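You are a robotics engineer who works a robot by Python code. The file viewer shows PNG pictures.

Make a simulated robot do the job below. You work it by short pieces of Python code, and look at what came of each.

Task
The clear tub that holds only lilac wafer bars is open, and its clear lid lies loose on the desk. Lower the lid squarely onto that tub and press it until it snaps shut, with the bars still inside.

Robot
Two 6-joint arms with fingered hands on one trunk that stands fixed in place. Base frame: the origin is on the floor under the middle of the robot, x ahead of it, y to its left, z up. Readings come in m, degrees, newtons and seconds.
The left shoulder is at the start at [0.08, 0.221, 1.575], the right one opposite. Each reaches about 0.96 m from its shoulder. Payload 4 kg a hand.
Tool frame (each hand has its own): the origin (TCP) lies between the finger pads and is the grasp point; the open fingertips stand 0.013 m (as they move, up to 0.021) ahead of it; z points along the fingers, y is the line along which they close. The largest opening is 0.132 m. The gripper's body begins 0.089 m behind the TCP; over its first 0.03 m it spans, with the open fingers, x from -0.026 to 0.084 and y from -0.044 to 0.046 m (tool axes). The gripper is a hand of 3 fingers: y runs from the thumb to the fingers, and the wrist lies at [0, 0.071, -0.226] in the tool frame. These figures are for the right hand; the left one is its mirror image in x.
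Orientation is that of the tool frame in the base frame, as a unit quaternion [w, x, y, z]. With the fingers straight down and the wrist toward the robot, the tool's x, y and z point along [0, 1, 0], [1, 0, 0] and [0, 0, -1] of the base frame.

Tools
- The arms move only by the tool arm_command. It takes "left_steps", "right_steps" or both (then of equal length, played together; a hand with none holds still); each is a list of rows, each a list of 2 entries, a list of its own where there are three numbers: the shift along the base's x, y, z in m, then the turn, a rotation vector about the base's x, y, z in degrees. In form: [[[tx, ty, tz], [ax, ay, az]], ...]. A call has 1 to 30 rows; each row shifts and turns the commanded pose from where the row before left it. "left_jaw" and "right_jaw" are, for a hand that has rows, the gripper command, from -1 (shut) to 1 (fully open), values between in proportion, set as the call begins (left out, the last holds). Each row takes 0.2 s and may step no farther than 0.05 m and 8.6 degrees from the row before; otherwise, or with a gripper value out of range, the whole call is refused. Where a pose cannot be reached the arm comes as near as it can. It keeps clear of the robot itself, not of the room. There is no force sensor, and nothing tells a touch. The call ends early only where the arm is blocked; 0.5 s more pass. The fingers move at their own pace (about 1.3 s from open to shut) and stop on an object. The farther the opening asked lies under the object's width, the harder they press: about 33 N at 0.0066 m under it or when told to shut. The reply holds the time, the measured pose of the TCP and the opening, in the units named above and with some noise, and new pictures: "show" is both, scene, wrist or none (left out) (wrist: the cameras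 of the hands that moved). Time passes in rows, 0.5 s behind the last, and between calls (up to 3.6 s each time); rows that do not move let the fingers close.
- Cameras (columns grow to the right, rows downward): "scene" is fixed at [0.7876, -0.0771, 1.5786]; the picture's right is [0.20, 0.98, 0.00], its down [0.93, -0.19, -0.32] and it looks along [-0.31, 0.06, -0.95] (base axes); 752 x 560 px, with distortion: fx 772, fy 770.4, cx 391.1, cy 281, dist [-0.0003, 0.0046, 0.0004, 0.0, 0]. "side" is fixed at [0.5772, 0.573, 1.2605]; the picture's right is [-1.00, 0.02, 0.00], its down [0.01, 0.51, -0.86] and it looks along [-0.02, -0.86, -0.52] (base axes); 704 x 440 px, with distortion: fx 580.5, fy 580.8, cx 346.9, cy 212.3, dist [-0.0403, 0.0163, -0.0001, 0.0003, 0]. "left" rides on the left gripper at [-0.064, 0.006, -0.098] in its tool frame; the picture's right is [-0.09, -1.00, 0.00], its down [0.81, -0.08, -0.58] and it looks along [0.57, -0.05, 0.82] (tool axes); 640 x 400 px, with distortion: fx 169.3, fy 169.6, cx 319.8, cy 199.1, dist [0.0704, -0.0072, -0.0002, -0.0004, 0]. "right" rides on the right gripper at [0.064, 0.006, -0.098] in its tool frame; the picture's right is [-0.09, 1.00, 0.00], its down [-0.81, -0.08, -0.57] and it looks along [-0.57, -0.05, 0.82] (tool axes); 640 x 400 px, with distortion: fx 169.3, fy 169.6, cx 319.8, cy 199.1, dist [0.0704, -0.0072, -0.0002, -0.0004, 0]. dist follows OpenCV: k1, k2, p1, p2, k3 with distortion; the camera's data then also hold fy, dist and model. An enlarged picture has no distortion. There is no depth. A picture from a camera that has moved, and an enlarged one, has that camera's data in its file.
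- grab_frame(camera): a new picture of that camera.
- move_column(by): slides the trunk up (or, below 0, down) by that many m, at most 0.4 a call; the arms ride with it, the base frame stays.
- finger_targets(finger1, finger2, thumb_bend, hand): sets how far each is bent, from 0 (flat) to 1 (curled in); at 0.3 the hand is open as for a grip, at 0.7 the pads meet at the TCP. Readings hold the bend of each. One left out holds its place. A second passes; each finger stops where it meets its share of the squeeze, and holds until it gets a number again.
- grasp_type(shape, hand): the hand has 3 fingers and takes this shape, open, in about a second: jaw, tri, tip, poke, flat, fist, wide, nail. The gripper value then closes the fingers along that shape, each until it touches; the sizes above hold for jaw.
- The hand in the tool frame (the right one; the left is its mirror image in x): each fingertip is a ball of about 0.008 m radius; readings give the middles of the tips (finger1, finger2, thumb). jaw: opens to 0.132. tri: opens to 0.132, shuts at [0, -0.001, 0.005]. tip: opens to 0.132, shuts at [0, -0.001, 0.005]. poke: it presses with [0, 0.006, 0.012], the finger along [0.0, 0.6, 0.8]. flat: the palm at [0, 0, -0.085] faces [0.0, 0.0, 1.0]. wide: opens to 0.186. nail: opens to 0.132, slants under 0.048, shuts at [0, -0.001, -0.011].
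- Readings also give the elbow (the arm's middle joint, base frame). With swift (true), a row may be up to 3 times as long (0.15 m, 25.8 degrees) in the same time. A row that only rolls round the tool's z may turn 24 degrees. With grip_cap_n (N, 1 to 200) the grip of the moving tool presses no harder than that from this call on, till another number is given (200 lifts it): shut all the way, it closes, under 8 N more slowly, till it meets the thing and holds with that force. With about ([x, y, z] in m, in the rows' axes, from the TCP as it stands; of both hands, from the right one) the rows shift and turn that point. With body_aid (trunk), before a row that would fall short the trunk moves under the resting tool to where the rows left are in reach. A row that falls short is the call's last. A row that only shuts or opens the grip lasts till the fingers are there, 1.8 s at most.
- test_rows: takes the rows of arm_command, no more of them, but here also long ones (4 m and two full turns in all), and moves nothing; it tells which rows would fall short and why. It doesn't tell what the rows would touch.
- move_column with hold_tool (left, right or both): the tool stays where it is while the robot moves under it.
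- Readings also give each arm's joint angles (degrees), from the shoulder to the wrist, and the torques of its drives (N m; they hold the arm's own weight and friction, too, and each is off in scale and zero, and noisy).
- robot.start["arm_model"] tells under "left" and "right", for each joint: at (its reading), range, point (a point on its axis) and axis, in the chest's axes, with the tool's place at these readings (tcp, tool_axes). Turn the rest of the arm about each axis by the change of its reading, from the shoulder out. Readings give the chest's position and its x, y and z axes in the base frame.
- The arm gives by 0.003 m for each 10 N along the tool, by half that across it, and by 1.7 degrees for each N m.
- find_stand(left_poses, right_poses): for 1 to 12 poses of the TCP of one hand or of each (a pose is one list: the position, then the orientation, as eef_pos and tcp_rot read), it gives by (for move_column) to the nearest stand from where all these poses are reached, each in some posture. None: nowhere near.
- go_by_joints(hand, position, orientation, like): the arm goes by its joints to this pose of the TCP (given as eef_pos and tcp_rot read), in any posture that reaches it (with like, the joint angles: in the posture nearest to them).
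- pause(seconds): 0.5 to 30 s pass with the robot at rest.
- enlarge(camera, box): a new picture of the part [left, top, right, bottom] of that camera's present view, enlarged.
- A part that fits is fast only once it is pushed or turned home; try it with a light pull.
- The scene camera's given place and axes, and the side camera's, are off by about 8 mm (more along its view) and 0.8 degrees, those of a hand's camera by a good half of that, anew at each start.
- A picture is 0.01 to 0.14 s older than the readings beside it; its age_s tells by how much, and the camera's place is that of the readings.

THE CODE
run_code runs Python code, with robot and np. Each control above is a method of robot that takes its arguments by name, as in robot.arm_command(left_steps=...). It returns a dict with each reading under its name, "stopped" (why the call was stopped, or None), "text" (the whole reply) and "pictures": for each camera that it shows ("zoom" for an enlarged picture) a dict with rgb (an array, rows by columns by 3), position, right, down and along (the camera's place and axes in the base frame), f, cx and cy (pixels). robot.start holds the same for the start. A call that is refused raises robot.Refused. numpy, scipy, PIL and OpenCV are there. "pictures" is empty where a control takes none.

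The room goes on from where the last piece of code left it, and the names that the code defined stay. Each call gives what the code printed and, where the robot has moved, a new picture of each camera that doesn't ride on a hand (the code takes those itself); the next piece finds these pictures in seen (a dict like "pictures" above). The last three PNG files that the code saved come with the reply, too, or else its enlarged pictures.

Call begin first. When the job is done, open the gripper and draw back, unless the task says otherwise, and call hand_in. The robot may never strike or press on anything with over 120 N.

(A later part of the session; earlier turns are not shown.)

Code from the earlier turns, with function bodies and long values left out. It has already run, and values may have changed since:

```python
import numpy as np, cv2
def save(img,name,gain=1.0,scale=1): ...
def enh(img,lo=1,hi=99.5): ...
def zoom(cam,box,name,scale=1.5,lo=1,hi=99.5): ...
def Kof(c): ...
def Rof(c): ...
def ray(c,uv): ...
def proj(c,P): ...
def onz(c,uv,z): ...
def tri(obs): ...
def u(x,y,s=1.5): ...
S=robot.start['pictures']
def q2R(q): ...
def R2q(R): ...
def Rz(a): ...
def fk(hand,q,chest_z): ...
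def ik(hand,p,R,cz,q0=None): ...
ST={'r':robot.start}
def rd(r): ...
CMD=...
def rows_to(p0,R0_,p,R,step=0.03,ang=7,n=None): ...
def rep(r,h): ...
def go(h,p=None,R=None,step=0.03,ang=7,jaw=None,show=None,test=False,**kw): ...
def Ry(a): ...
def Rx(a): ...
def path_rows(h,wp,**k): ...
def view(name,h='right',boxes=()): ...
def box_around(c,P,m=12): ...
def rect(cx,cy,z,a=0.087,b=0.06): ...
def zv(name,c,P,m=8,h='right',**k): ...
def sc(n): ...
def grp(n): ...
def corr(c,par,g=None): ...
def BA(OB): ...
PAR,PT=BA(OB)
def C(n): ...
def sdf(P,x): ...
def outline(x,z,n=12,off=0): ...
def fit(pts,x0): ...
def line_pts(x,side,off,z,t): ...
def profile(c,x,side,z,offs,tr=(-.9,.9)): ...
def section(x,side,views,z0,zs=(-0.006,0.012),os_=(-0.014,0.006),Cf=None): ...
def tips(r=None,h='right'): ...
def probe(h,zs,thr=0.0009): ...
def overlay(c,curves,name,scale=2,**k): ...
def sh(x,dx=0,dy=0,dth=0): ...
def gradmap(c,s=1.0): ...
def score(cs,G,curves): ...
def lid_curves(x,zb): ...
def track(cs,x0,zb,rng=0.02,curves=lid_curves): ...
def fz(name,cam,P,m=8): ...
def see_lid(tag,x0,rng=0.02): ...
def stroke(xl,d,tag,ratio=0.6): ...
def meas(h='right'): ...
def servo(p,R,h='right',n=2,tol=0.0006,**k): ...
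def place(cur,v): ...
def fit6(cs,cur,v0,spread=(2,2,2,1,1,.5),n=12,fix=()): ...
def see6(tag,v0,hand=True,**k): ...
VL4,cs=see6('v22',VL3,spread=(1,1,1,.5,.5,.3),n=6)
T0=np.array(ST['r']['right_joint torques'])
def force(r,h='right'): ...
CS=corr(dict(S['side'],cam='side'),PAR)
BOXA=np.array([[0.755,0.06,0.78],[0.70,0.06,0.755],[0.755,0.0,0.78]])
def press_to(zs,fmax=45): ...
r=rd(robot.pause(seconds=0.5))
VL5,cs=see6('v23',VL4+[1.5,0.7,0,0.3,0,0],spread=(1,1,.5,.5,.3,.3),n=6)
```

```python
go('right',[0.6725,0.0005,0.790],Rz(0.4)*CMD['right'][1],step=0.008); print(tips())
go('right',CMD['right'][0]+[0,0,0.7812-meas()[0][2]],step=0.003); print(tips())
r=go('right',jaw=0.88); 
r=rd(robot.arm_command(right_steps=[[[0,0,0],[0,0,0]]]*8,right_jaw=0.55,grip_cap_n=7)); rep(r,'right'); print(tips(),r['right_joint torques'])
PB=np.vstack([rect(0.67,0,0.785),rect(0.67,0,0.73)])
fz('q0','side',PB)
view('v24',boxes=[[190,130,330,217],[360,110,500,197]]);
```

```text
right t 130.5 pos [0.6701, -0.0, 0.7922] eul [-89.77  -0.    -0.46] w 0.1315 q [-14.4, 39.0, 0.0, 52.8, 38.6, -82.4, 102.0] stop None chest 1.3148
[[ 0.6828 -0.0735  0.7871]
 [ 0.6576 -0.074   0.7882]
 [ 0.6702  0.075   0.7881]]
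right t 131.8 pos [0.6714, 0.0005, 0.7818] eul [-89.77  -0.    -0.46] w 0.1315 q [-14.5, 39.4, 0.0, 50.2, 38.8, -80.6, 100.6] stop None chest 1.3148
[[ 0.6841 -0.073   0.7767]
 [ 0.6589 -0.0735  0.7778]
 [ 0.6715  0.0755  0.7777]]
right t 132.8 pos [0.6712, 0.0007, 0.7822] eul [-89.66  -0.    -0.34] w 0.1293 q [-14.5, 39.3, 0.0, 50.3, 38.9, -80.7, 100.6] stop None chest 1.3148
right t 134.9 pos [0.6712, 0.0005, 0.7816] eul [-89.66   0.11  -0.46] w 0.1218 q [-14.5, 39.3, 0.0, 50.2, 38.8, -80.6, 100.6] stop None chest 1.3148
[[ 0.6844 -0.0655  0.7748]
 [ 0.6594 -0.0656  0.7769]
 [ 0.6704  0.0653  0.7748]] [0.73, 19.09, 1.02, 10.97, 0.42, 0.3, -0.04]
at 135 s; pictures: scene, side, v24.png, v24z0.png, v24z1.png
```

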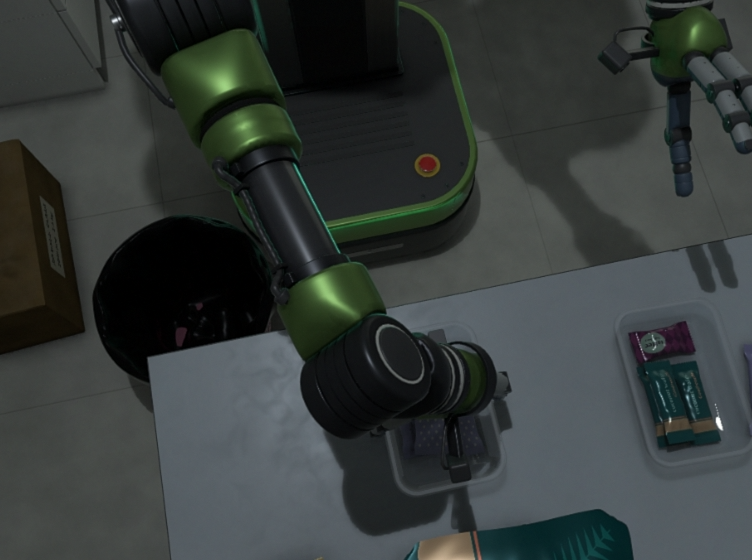

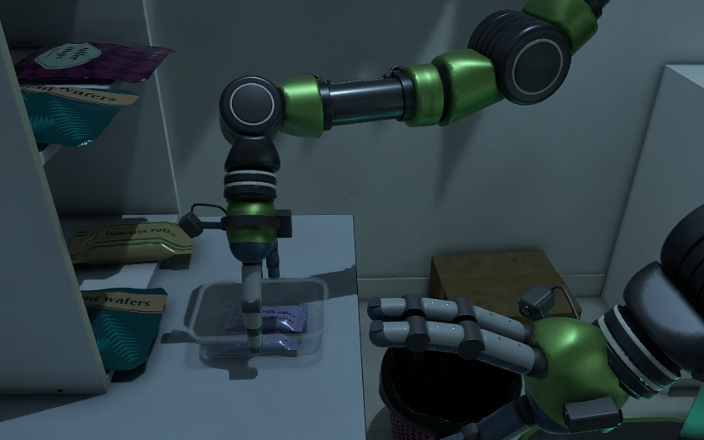

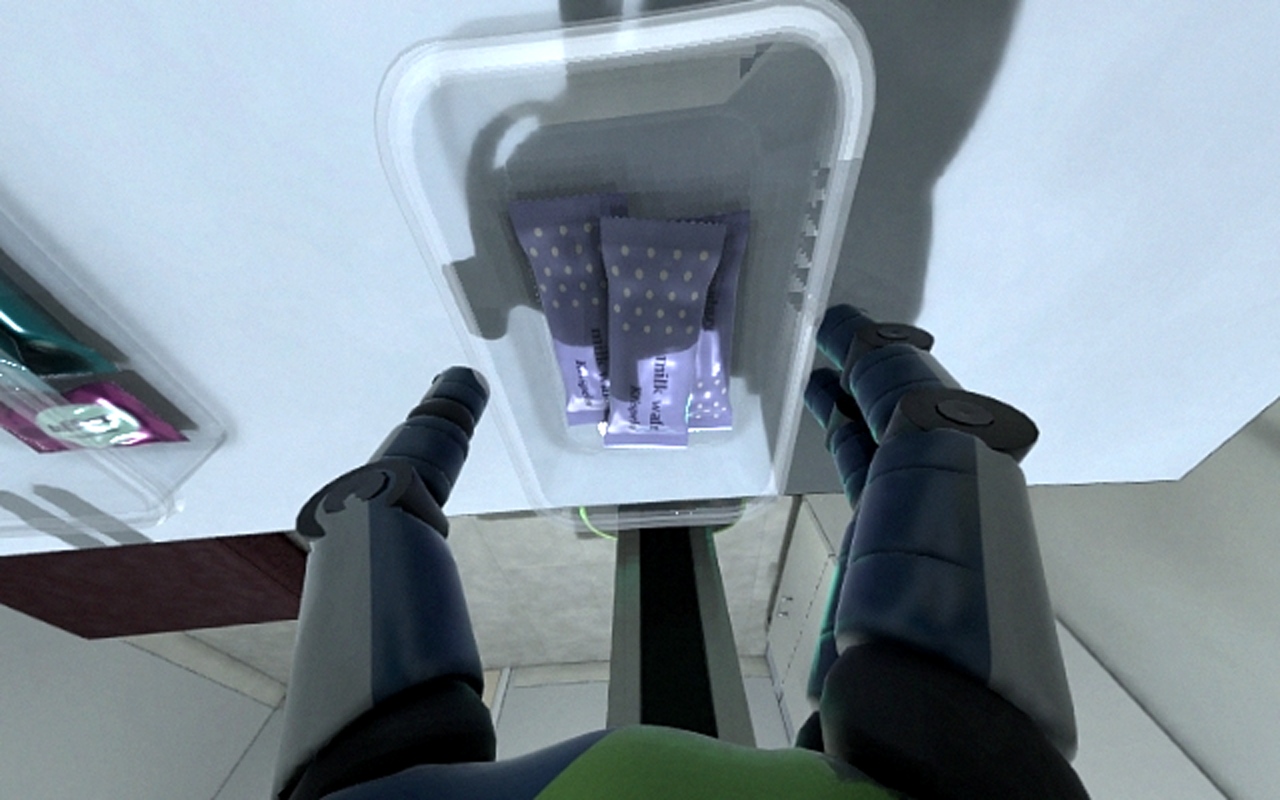

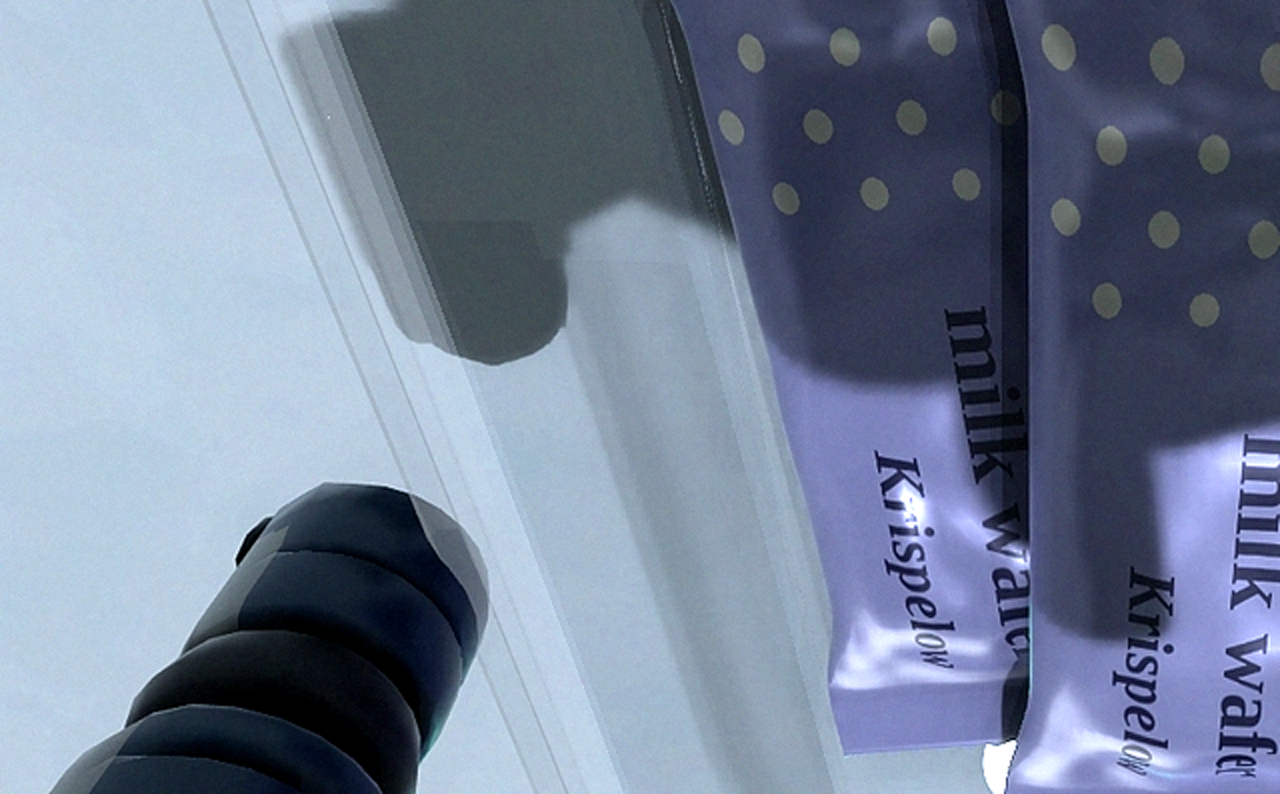

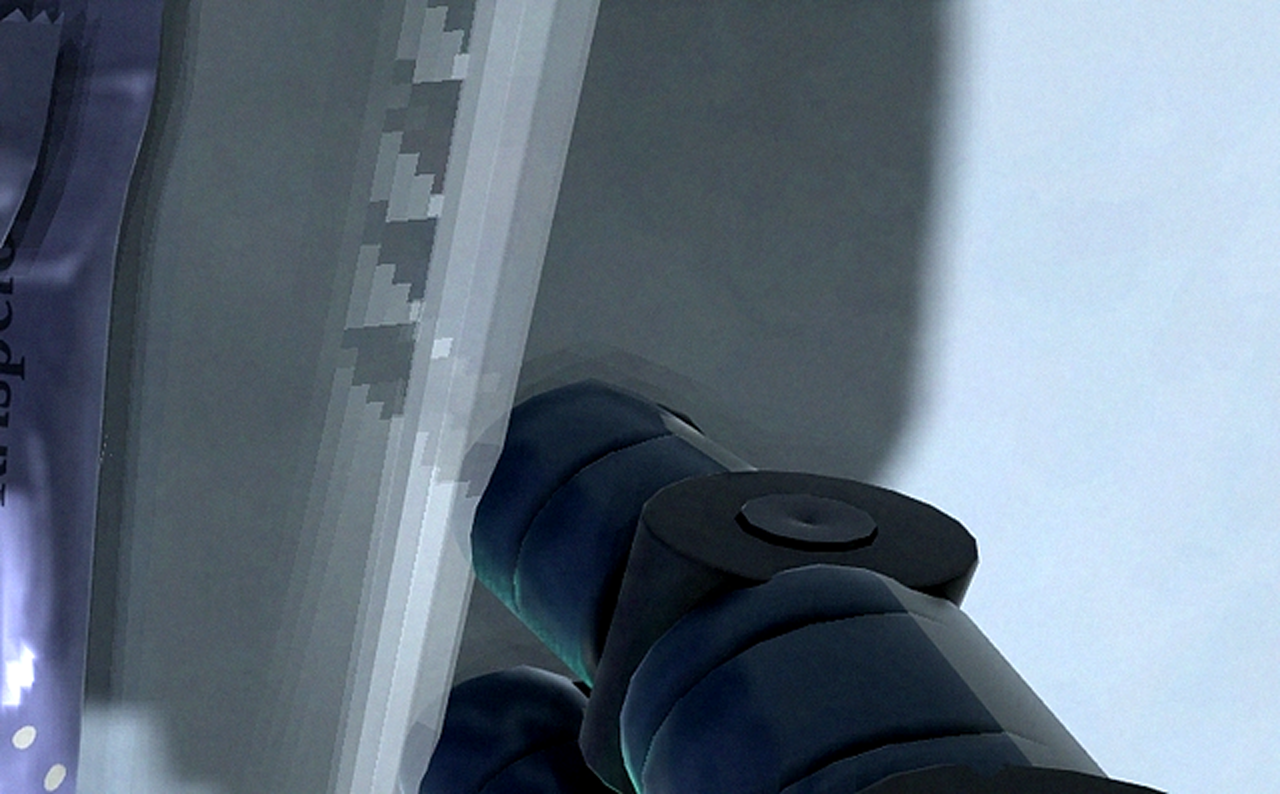

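```python
r=rd(robot.pause(seconds=1.0)); rep(r,'right'); print(tips(),r['right_bend'])
fz('q0','side',PB)
zl=CMD['right'][0][2]
go('right',CMD['right'][0]+[0,0,0.008],step=0.002); r=rd(robot.pause(seconds=0.7)); rep(r,'right'); print(tips(),r['right_joint torques'])
fz('q1','side',PB); zv('q2',CS,BOXA,m=4,h='side');
```

```text
right t 135.9 pos [0.6712, 0.0005, 0.7816] eul [-89.66   0.11  -0.46] w 0.1217 q [-14.5, 39.3, 0.0, 50.2, 38.8, -80.6, 100.6] stop None chest 1.3148
[[ 0.6835 -0.0662  0.7767]
 [ 0.6594 -0.0656  0.7769]
 [ 0.6704  0.0653  0.7748]] [0.35, 0.35, 0.33]
right t 137.3 pos [0.6706, 0.0015, 0.7882] eul [-89.66  -0.    -0.46] w 0.1217 q [-14.5, 39.0, 0.0, 52.2, 38.6, -81.9, 101.7] stop None chest 1.3148
right t 138.0 pos [0.6706, 0.0013, 0.7884] eul [-89.66   0.11  -0.46] w 0.1217 q [-14.5, 39.0, 0.0, 52.3, 38.6, -82.0, 101.7] stop None chest 1.3148
[[ 0.6829 -0.0654  0.7835]
 [ 0.6588 -0.0648  0.7837]
 [ 0.6698  0.0661  0.7816]] [0.35, 19.54, 1.04, 11.19, 0.41, 0.29, 0.01]
at 138 s; pictures: scene, side, q0.png, q1.png, q2.png
```

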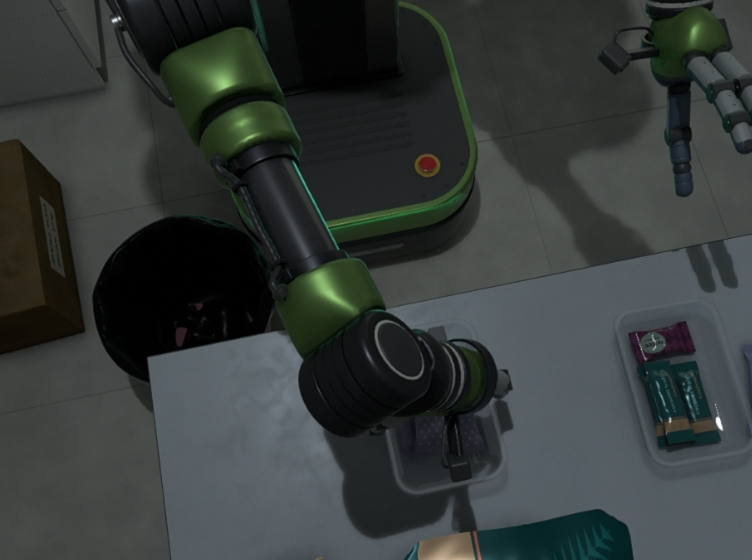

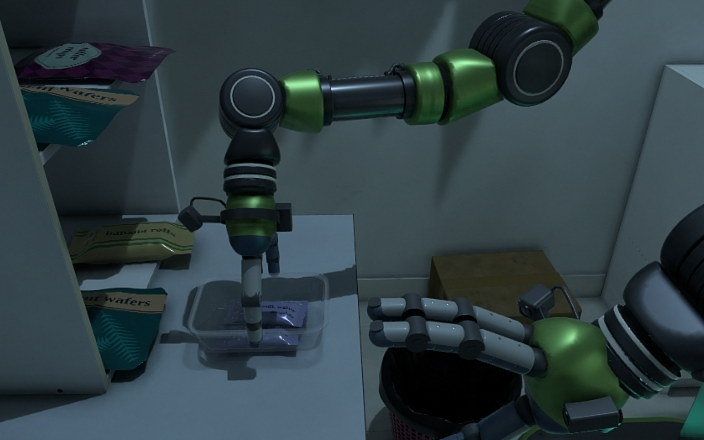

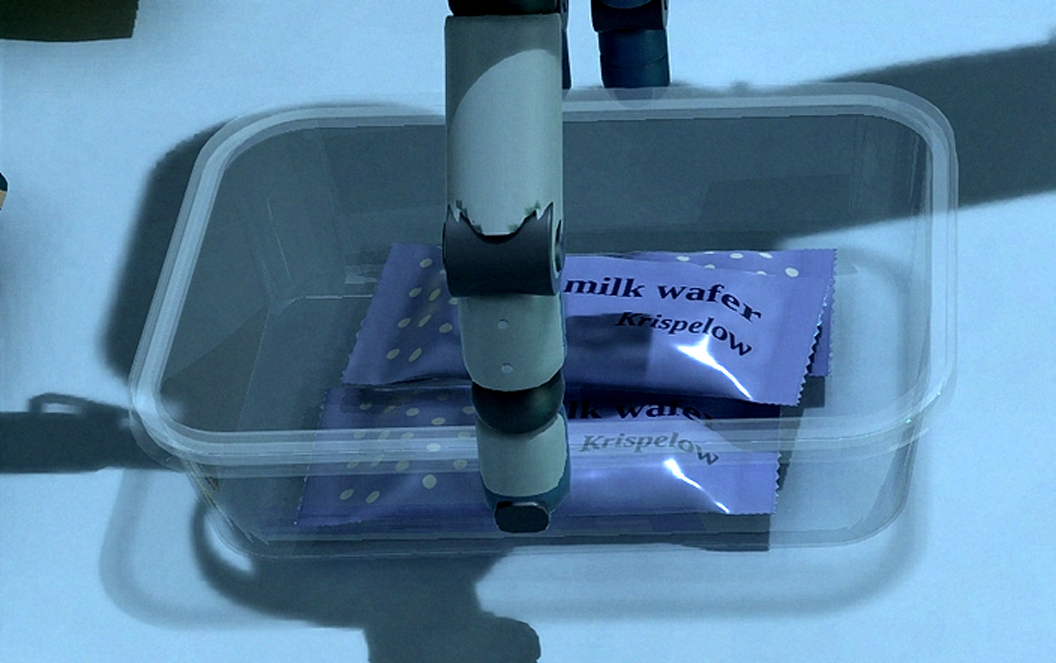

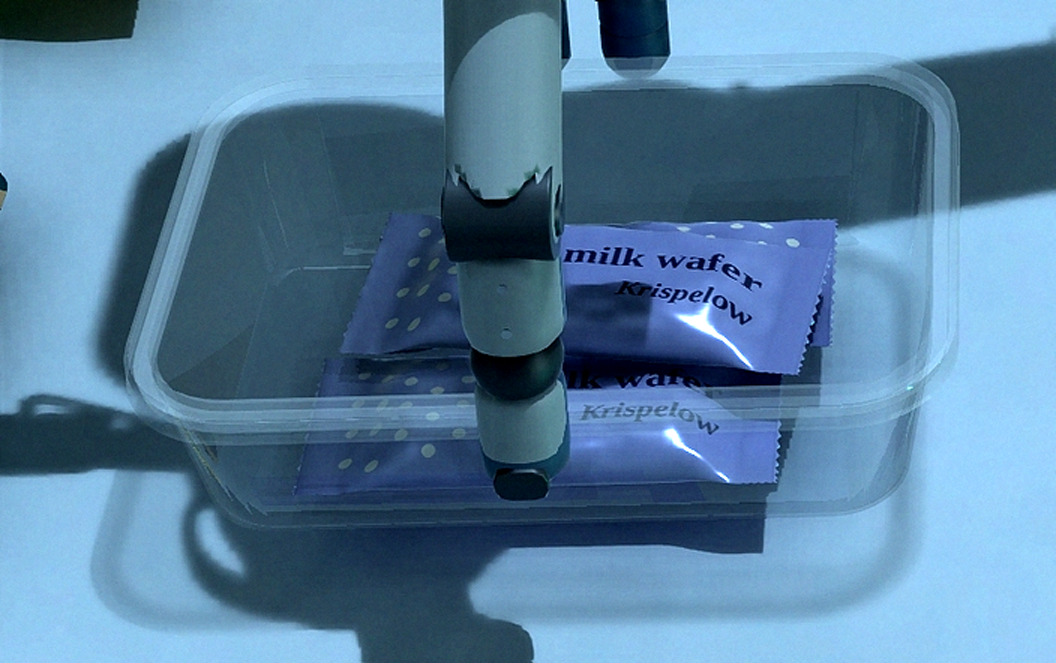

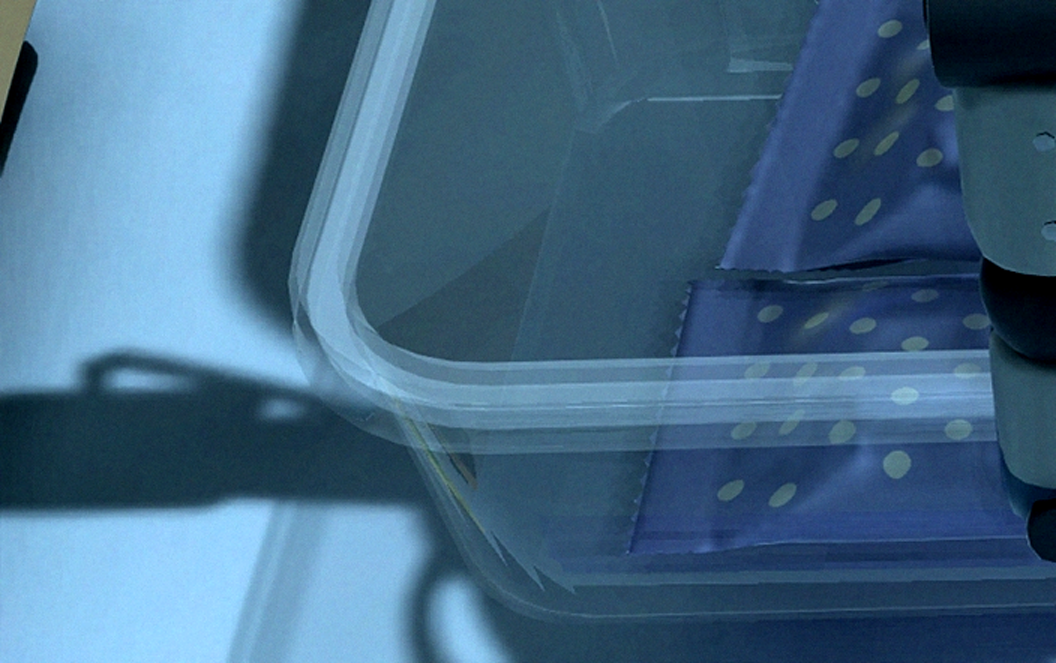

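```python
go('right',[CMD['right'][0][0],CMD['right'][0][1],zl-0.001],step=0.0015); print(tips(),ST['r']['right_joint torques'])
r=rd(robot.arm_command(right_steps=[[[0,0,0],[0,0,0]]]*4,right_jaw=0.92)); rep(r,'right')
go('right',CMD['right'][0]+[0,0,0.009],step=0.003)
go('right',CMD['right'][0]+[0,0,0.7835-meas()[0][2]],step=0.002); print(tips())
r=rd(robot.arm_command(right_steps=[[[0,0,0],[0,0,0]]]*8,right_jaw=0.55,grip_cap_n=7)); r=rd(robot.pause(seconds=0.5)); rep(r,'right'); print(tips(),r['right_joint torques'])
fz('q0','side',PB)
zl=CMD['right'][0][2]
go('right',CMD['right'][0]+[0,0,0.006],step=0.0015); rep(ST['r'],'right'); print(tips())
fz('q1','side',PB);
```

```text
right t 139.8 pos [0.6708, 0.0008, 0.7788] eul [-89.66  -0.    -0.46] w 0.1216 q [-14.5, 39.3, 0.0, 50.1, 38.8, -80.6, 100.5] stop None chest 1.3148
[[ 0.6831 -0.0659  0.7739]
 [ 0.659  -0.0653  0.774 ]
 [ 0.67    0.0656  0.772 ]] [1.31, 18.67, 0.85, 11.55, 0.39, 0.23, -0.04]
right t 141.2 pos [0.6707, 0.0006, 0.779] eul [-89.66   0.11  -0.46] w 0.1273 q [-14.4, 39.3, 0.0, 50.2, 38.8, -80.6, 100.6] stop None chest 1.3148
right t 142.4 pos [0.6707, 0.0005, 0.7887] eul [-89.66  -0.    -0.46] w 0.128 q [-14.5, 39.0, 0.0, 52.2, 38.6, -81.9, 101.7] stop None chest 1.3148
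right t 143.4 pos [0.6698, 0.0009, 0.7827] eul [-89.66   0.11  -0.46] w 0.128 q [-14.4, 39.0, 0.0, 51.3, 38.7, -81.3, 101.1] stop None chest 1.3148
[[ 0.6823 -0.0698  0.7785]
 [ 0.6578 -0.0705  0.7783]
 [ 0.6689  0.0731  0.7766]]
right t 145.8 pos [0.6688, -0.0003, 0.7853] eul [-89.77  -0.12  -0.34] w 0.1126 q [-14.4, 39.0, 0.0, 51.4, 38.8, -81.4, 101.1] stop None chest 1.3148
[[ 0.6813 -0.0633  0.7809]
 [ 0.6572 -0.0637  0.7792]
 [ 0.6687  0.0637  0.7801]] [1.15, 17.35, 0.94, 9.56, 0.07, 0.25, -0.05]
right t 147.4 pos [0.6707, 0.0014, 0.7894] eul [-89.66   0.11  -0.46] w 0.1004 q [-14.5, 39.0, 0.0, 52.4, 38.6, -82.1, 101.8] stop None chest 1.3148
right t 147.4 pos [0.6707, 0.0014, 0.7894] eul [-89.66   0.11  -0.46] w 0.1004 q [-14.5, 39.0, 0.0, 52.4, 38.6, -82.1, 101.8] stop None chest 1.3148
[[ 0.6824 -0.0551  0.7846]
 [ 0.6583 -0.0574  0.784 ]
 [ 0.6706  0.0597  0.7854]]
at 147 s; pictures: scene, side, q0.png, q1.png
```

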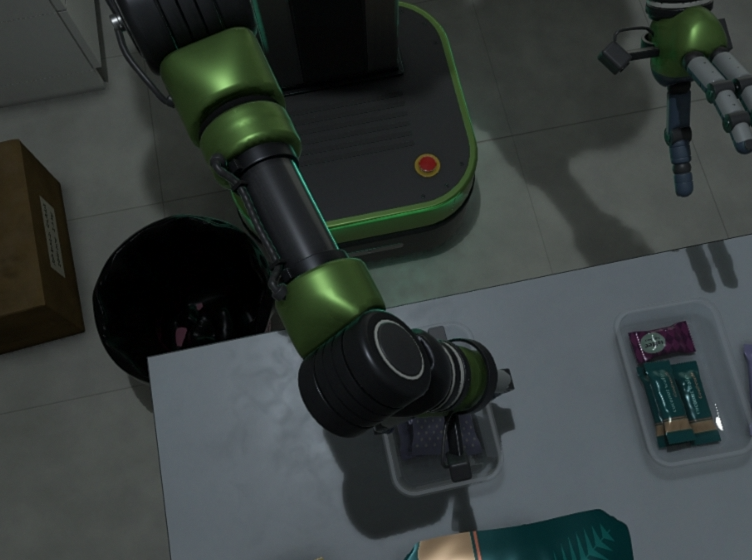

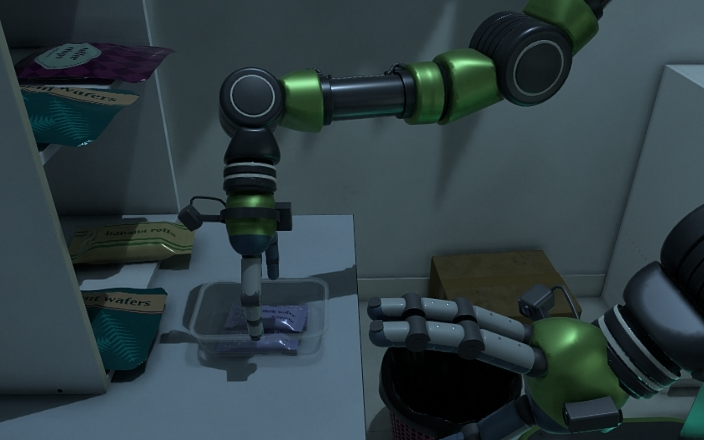

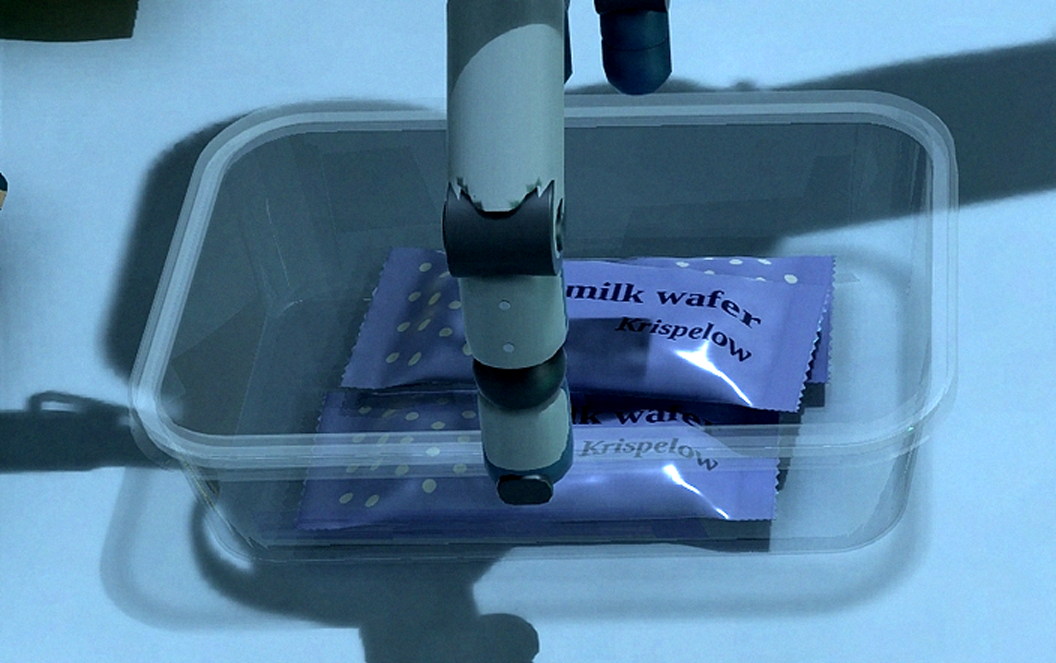

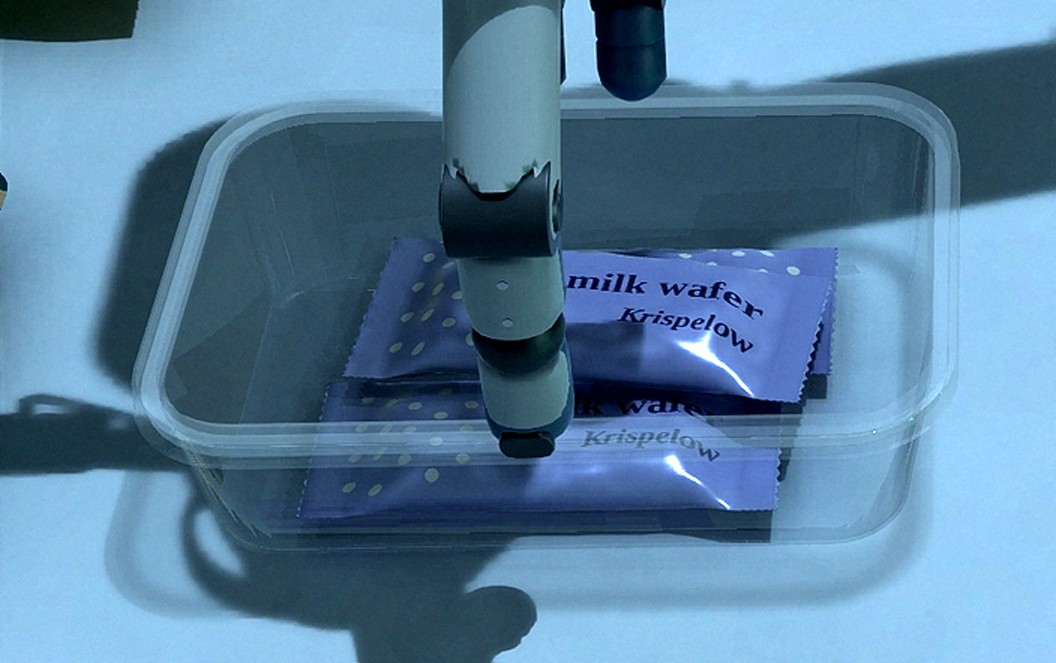

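```python
go('right',[0.672,-0.001,0.83],step=0.008)
rd(robot.pause(seconds=0.5))
VL6,cs=see6('v25',np.array([670.3,-1.5,775.6,0,0,0]),spread=(1,1.5,.5,.7,.3,.3),n=8)
zv('p4',CS,BOXA,m=4,h='side'); overlay(cs[0],[],'o1',2)
r=go('right',jaw=-1.0,grip_cap_n=25); rd(robot.pause(seconds=0.6))
go('right',[VL6[0]/1000+0.0015,VL6[1]/1000,0.795],step=0.008); go('right',CMD['right'][0]+[0,0,-0.007],step=0.003)
T0=np.array(ST['r']['right_joint torques'])
press_to([0.779,0.770,0.764,0.761],fmax=42); rd(robot.pause(seconds=1.0))
press_to([0.773,0.788],fmax=99)
go('right',CMD['right'][0]+[0,0,0.045],step=0.008)
zv('p5',CS,BOXA,m=4,h='side');
```

```text
right t 149.1 pos [0.6697, -0.0018, 0.8311] eul [-89.66  -0.    -0.46] w 0.1014 q [-14.3, 38.4, 0.0, 60.4, 38.2, -87.9, 106.3] stop None chest 1.3148
71.1 [671.02  -2.5  776.01   0.45  -0.54   0.73]
71.0 [670.86  -2.14 776.41   0.35   0.7   -0.21]
70.1 [671.33  -2.09 775.24   0.22   0.52  -0.49]
69.1 [670.65  -2.18 776.71   0.28   0.36   0.01]
right t 153.8 pos [0.6698, -0.0018, 0.8311] eul [-89.66   0.11  -0.46] w 0.0 q [-14.3, 38.5, 0.0, 60.3, 38.2, -87.9, 106.3] stop None chest 1.3148
right t 156.2 pos [0.6689, -0.0017, 0.7969] eul [-89.66   0.11  -0.46] w 0.0 q [-14.2, 38.6, 0.0, 54.3, 38.5, -83.4, 102.6] stop None chest 1.3148
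right t 157.3 pos [0.6707, -0.0012, 0.7901] eul [-89.66   0.11  -0.46] w 0.0 q [-14.2, 38.9, 0.0, 52.5, 38.7, -82.2, 101.7] stop None chest 1.3148
0.779 [0.6721, -0.0017, 0.787] tipz [0.7845 0.7837 0.7853] w 0.0 F [ 7.4 12.2] None
0.77 [0.6728, -0.0011, 0.7867] tipz [0.7843 0.7833 0.785 ] w 0.0 F [18.2 28.9] None
0.764 [0.672, -0.0014, 0.787] tipz [0.7854 0.785  0.7853] w 0.0 F [26.8 42.7] None
0.773 [0.6744, -0.0004, 0.7862] tipz [0.7846 0.7842 0.785 ] w 0.0 F [18.  23.7] None
0.788 [0.6717, -0.0026, 0.7902] tipz [0.7882 0.787  0.789 ] w 0.0 F [ 0.7 -1.9] None
right t 169.0 pos [0.6714, -0.0021, 0.835] eul [-89.66   0.23  -0.34] w 0.0 q [-14.2, 38.7, 0.0, 60.5, 38.2, -88.4, 106.5] stop None chest 1.3152
at 169 s; pictures: scene, side, p4.png, o1.png, p5.png
```

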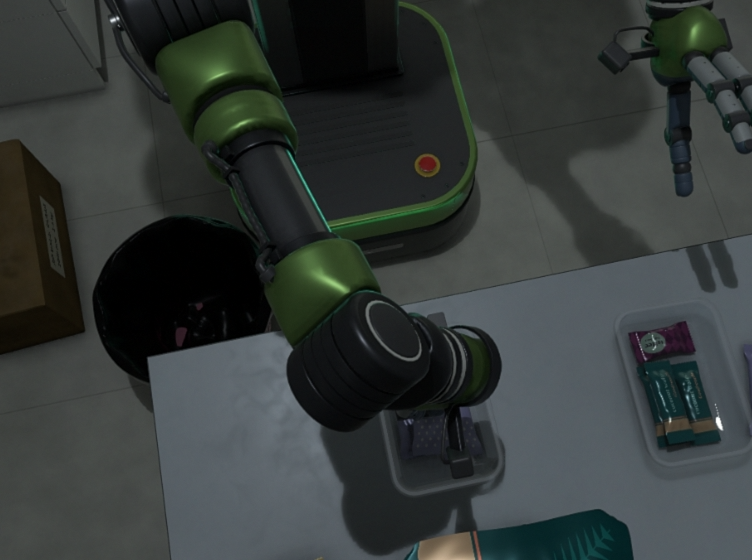

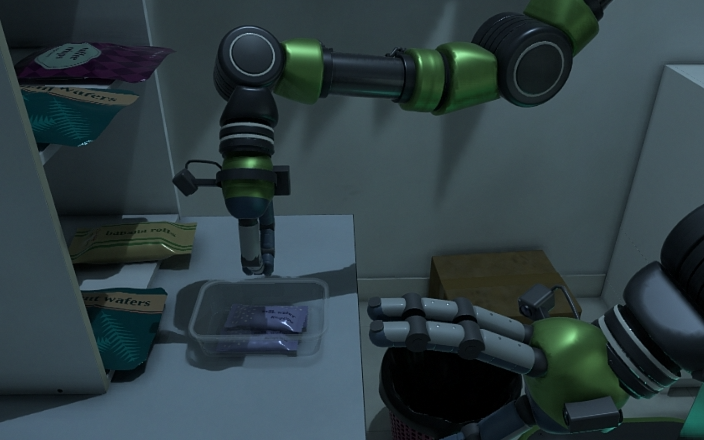

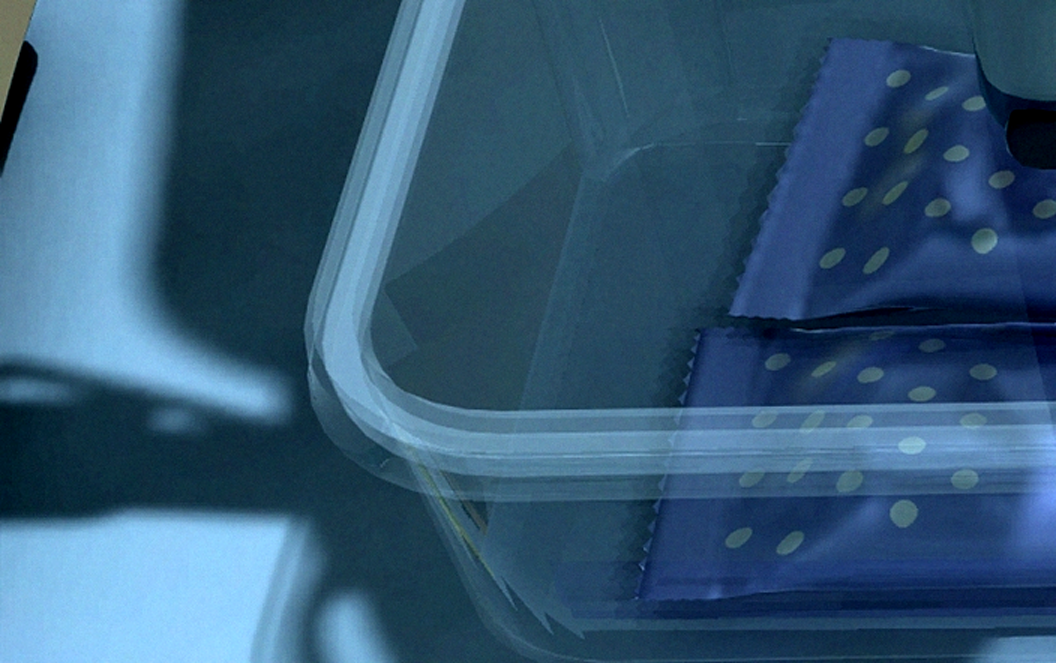

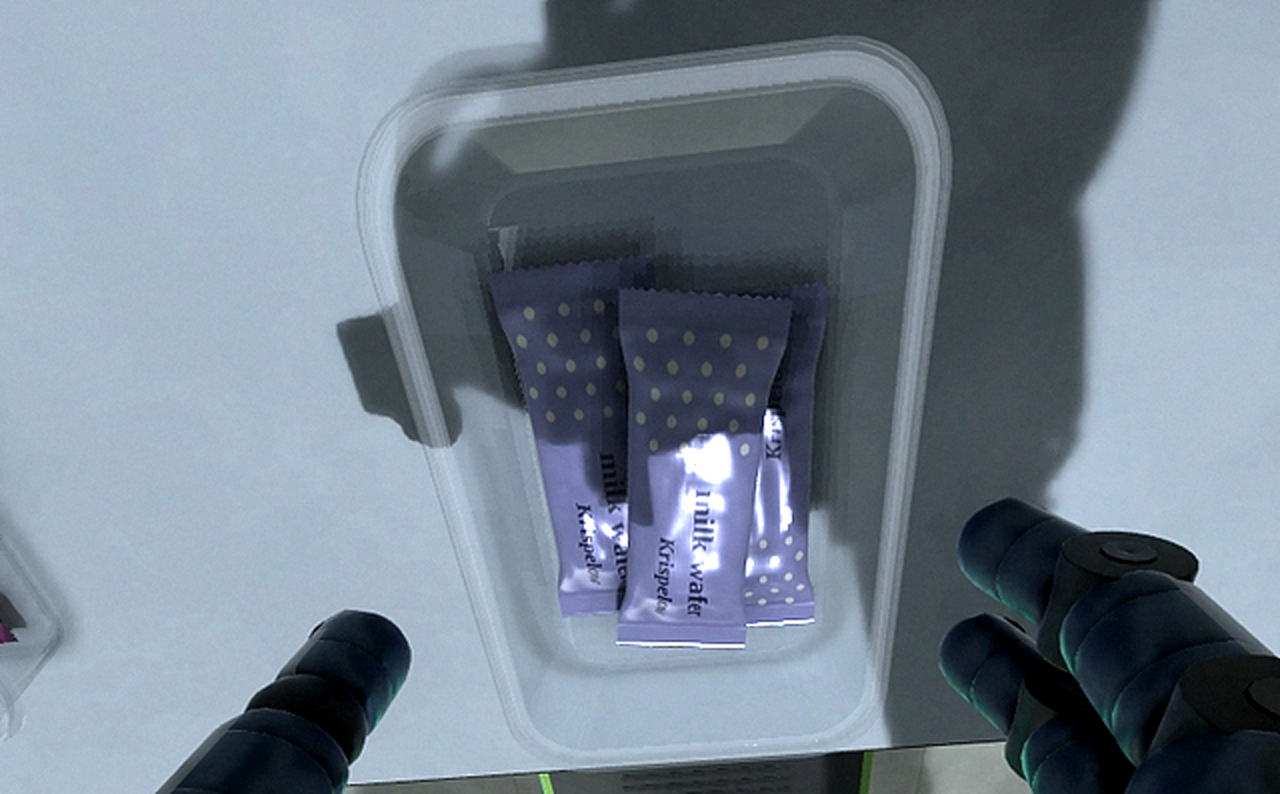

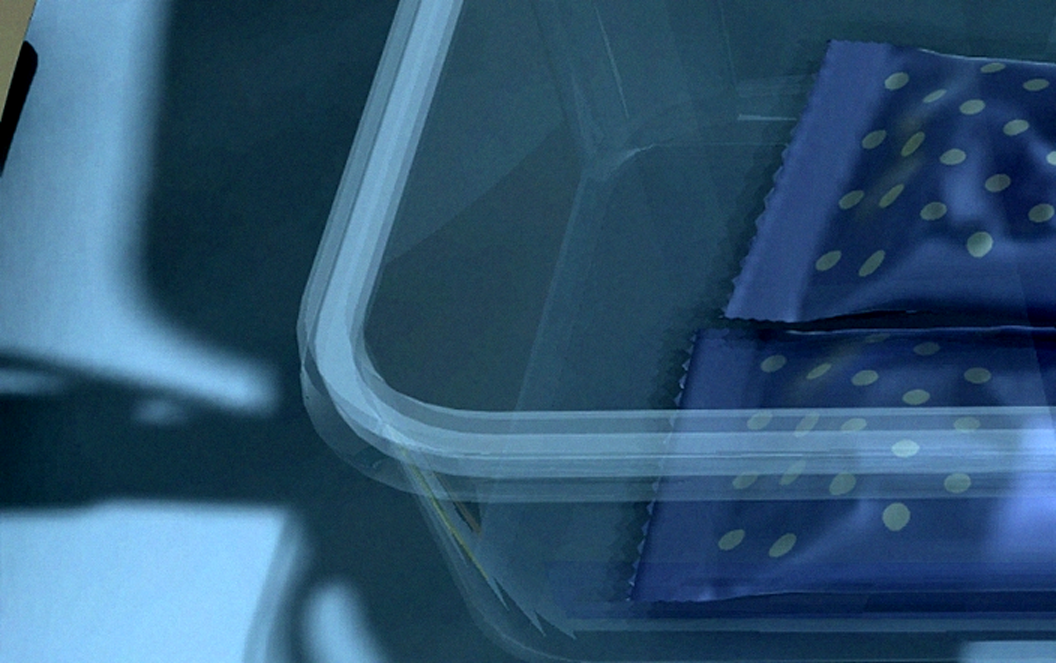

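```python
go('right',CMD['right'][0]+[0,0,0.03],jaw=1.0,step=0.01)
go('right',[0.60,-0.21,0.88],test=True)
go('right',[0.60,-0.21,0.88],step=0.02)
r=rd(robot.pause(seconds=1.5)); rep(r,'right'); rep(r,'left')
zoom('scene',[360,318,520,500],'fin1',hi=97); zoom('side',[180,270,340,370],'fin2')
```

```text
right t 170.2 pos [0.6709, -0.0013, 0.8666] eul [-89.66  -0.12  -0.34] w 0.1305 q [-14.2, 39.1, 0.0, 64.7, 38.3, -92.0, 109.3] stop None chest 1.3152
every row is in reach
right fingertips at the last pose, as now bent (base frame): [[0.61, -0.283, 0.878], [0.586, -0.284, 0.878], [0.597, -0.135, 0.878]]
right t 173.1 pos [0.5988, -0.2087, 0.8814] eul [-89.54  -0.    -0.23] w 0.1305 q [6.3, 25.6, 0.0, 90.5, 43.9, -113.8, 102.6] stop None chest 1.3139
right t 174.6 pos [0.5989, -0.2086, 0.8814] eul [-89.77  -0.    -0.46] w 0.1305 q [6.3, 25.7, 0.0, 90.4, 43.8, -113.9, 102.6] stop None chest 1.3139
left t 174.6 pos [0.5276, 0.2904, 0.9312] eul [ -1.68 -80.07  -1.63] w 0.132 q [16.5, -18.9, 0.0, 130.9, 11.1, -73.4, -16.2] stop None chest 1.3139
fin1 (561, 752, 3) 2374.8 225.5 -114.0
fin2 (442, 704, 3) 2537.0 734.1 -252.0
at 175 s; pictures: scene, side, fin1.png, fin2.png
```

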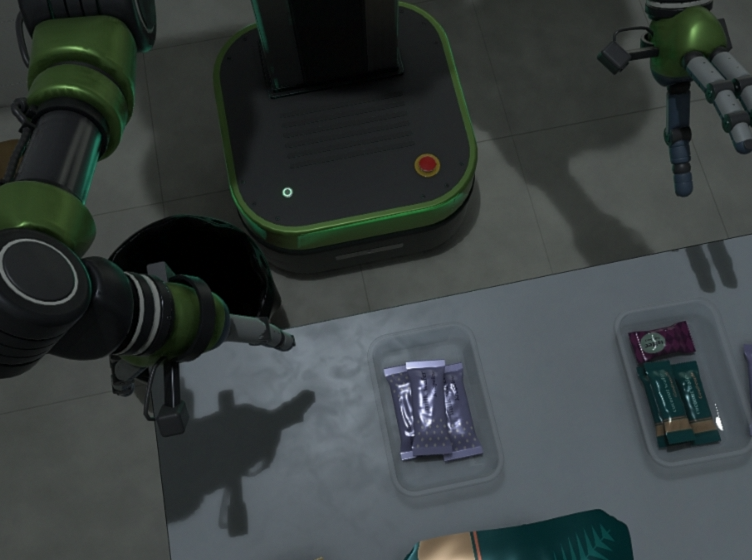

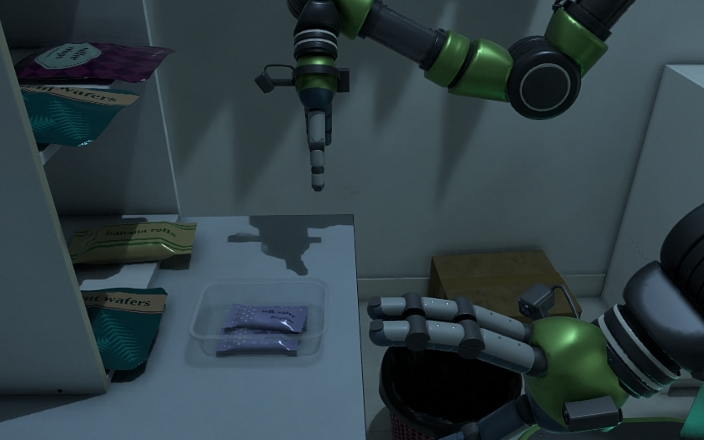

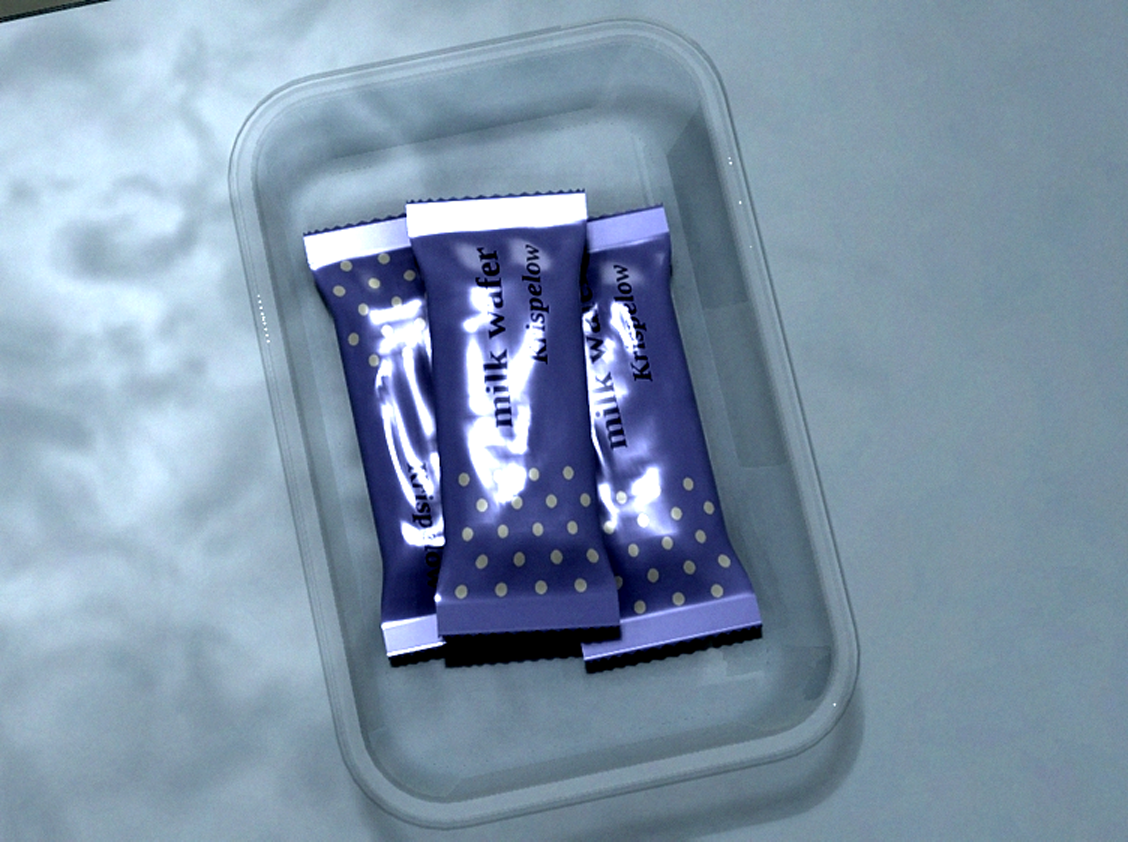

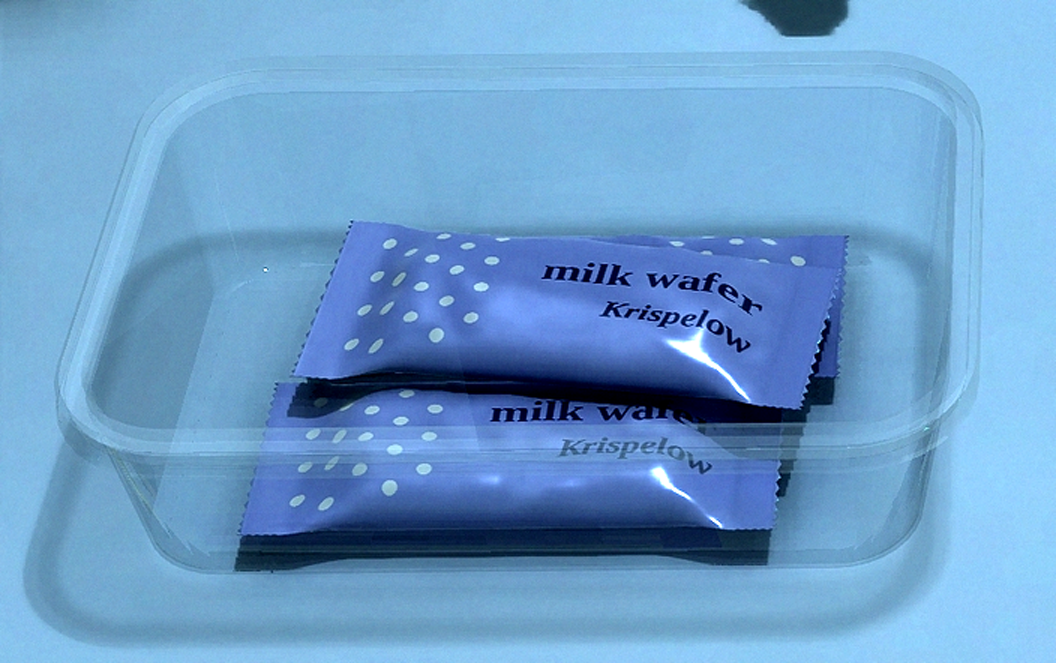

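Request:
hand_in()

```text
Handed in.
```

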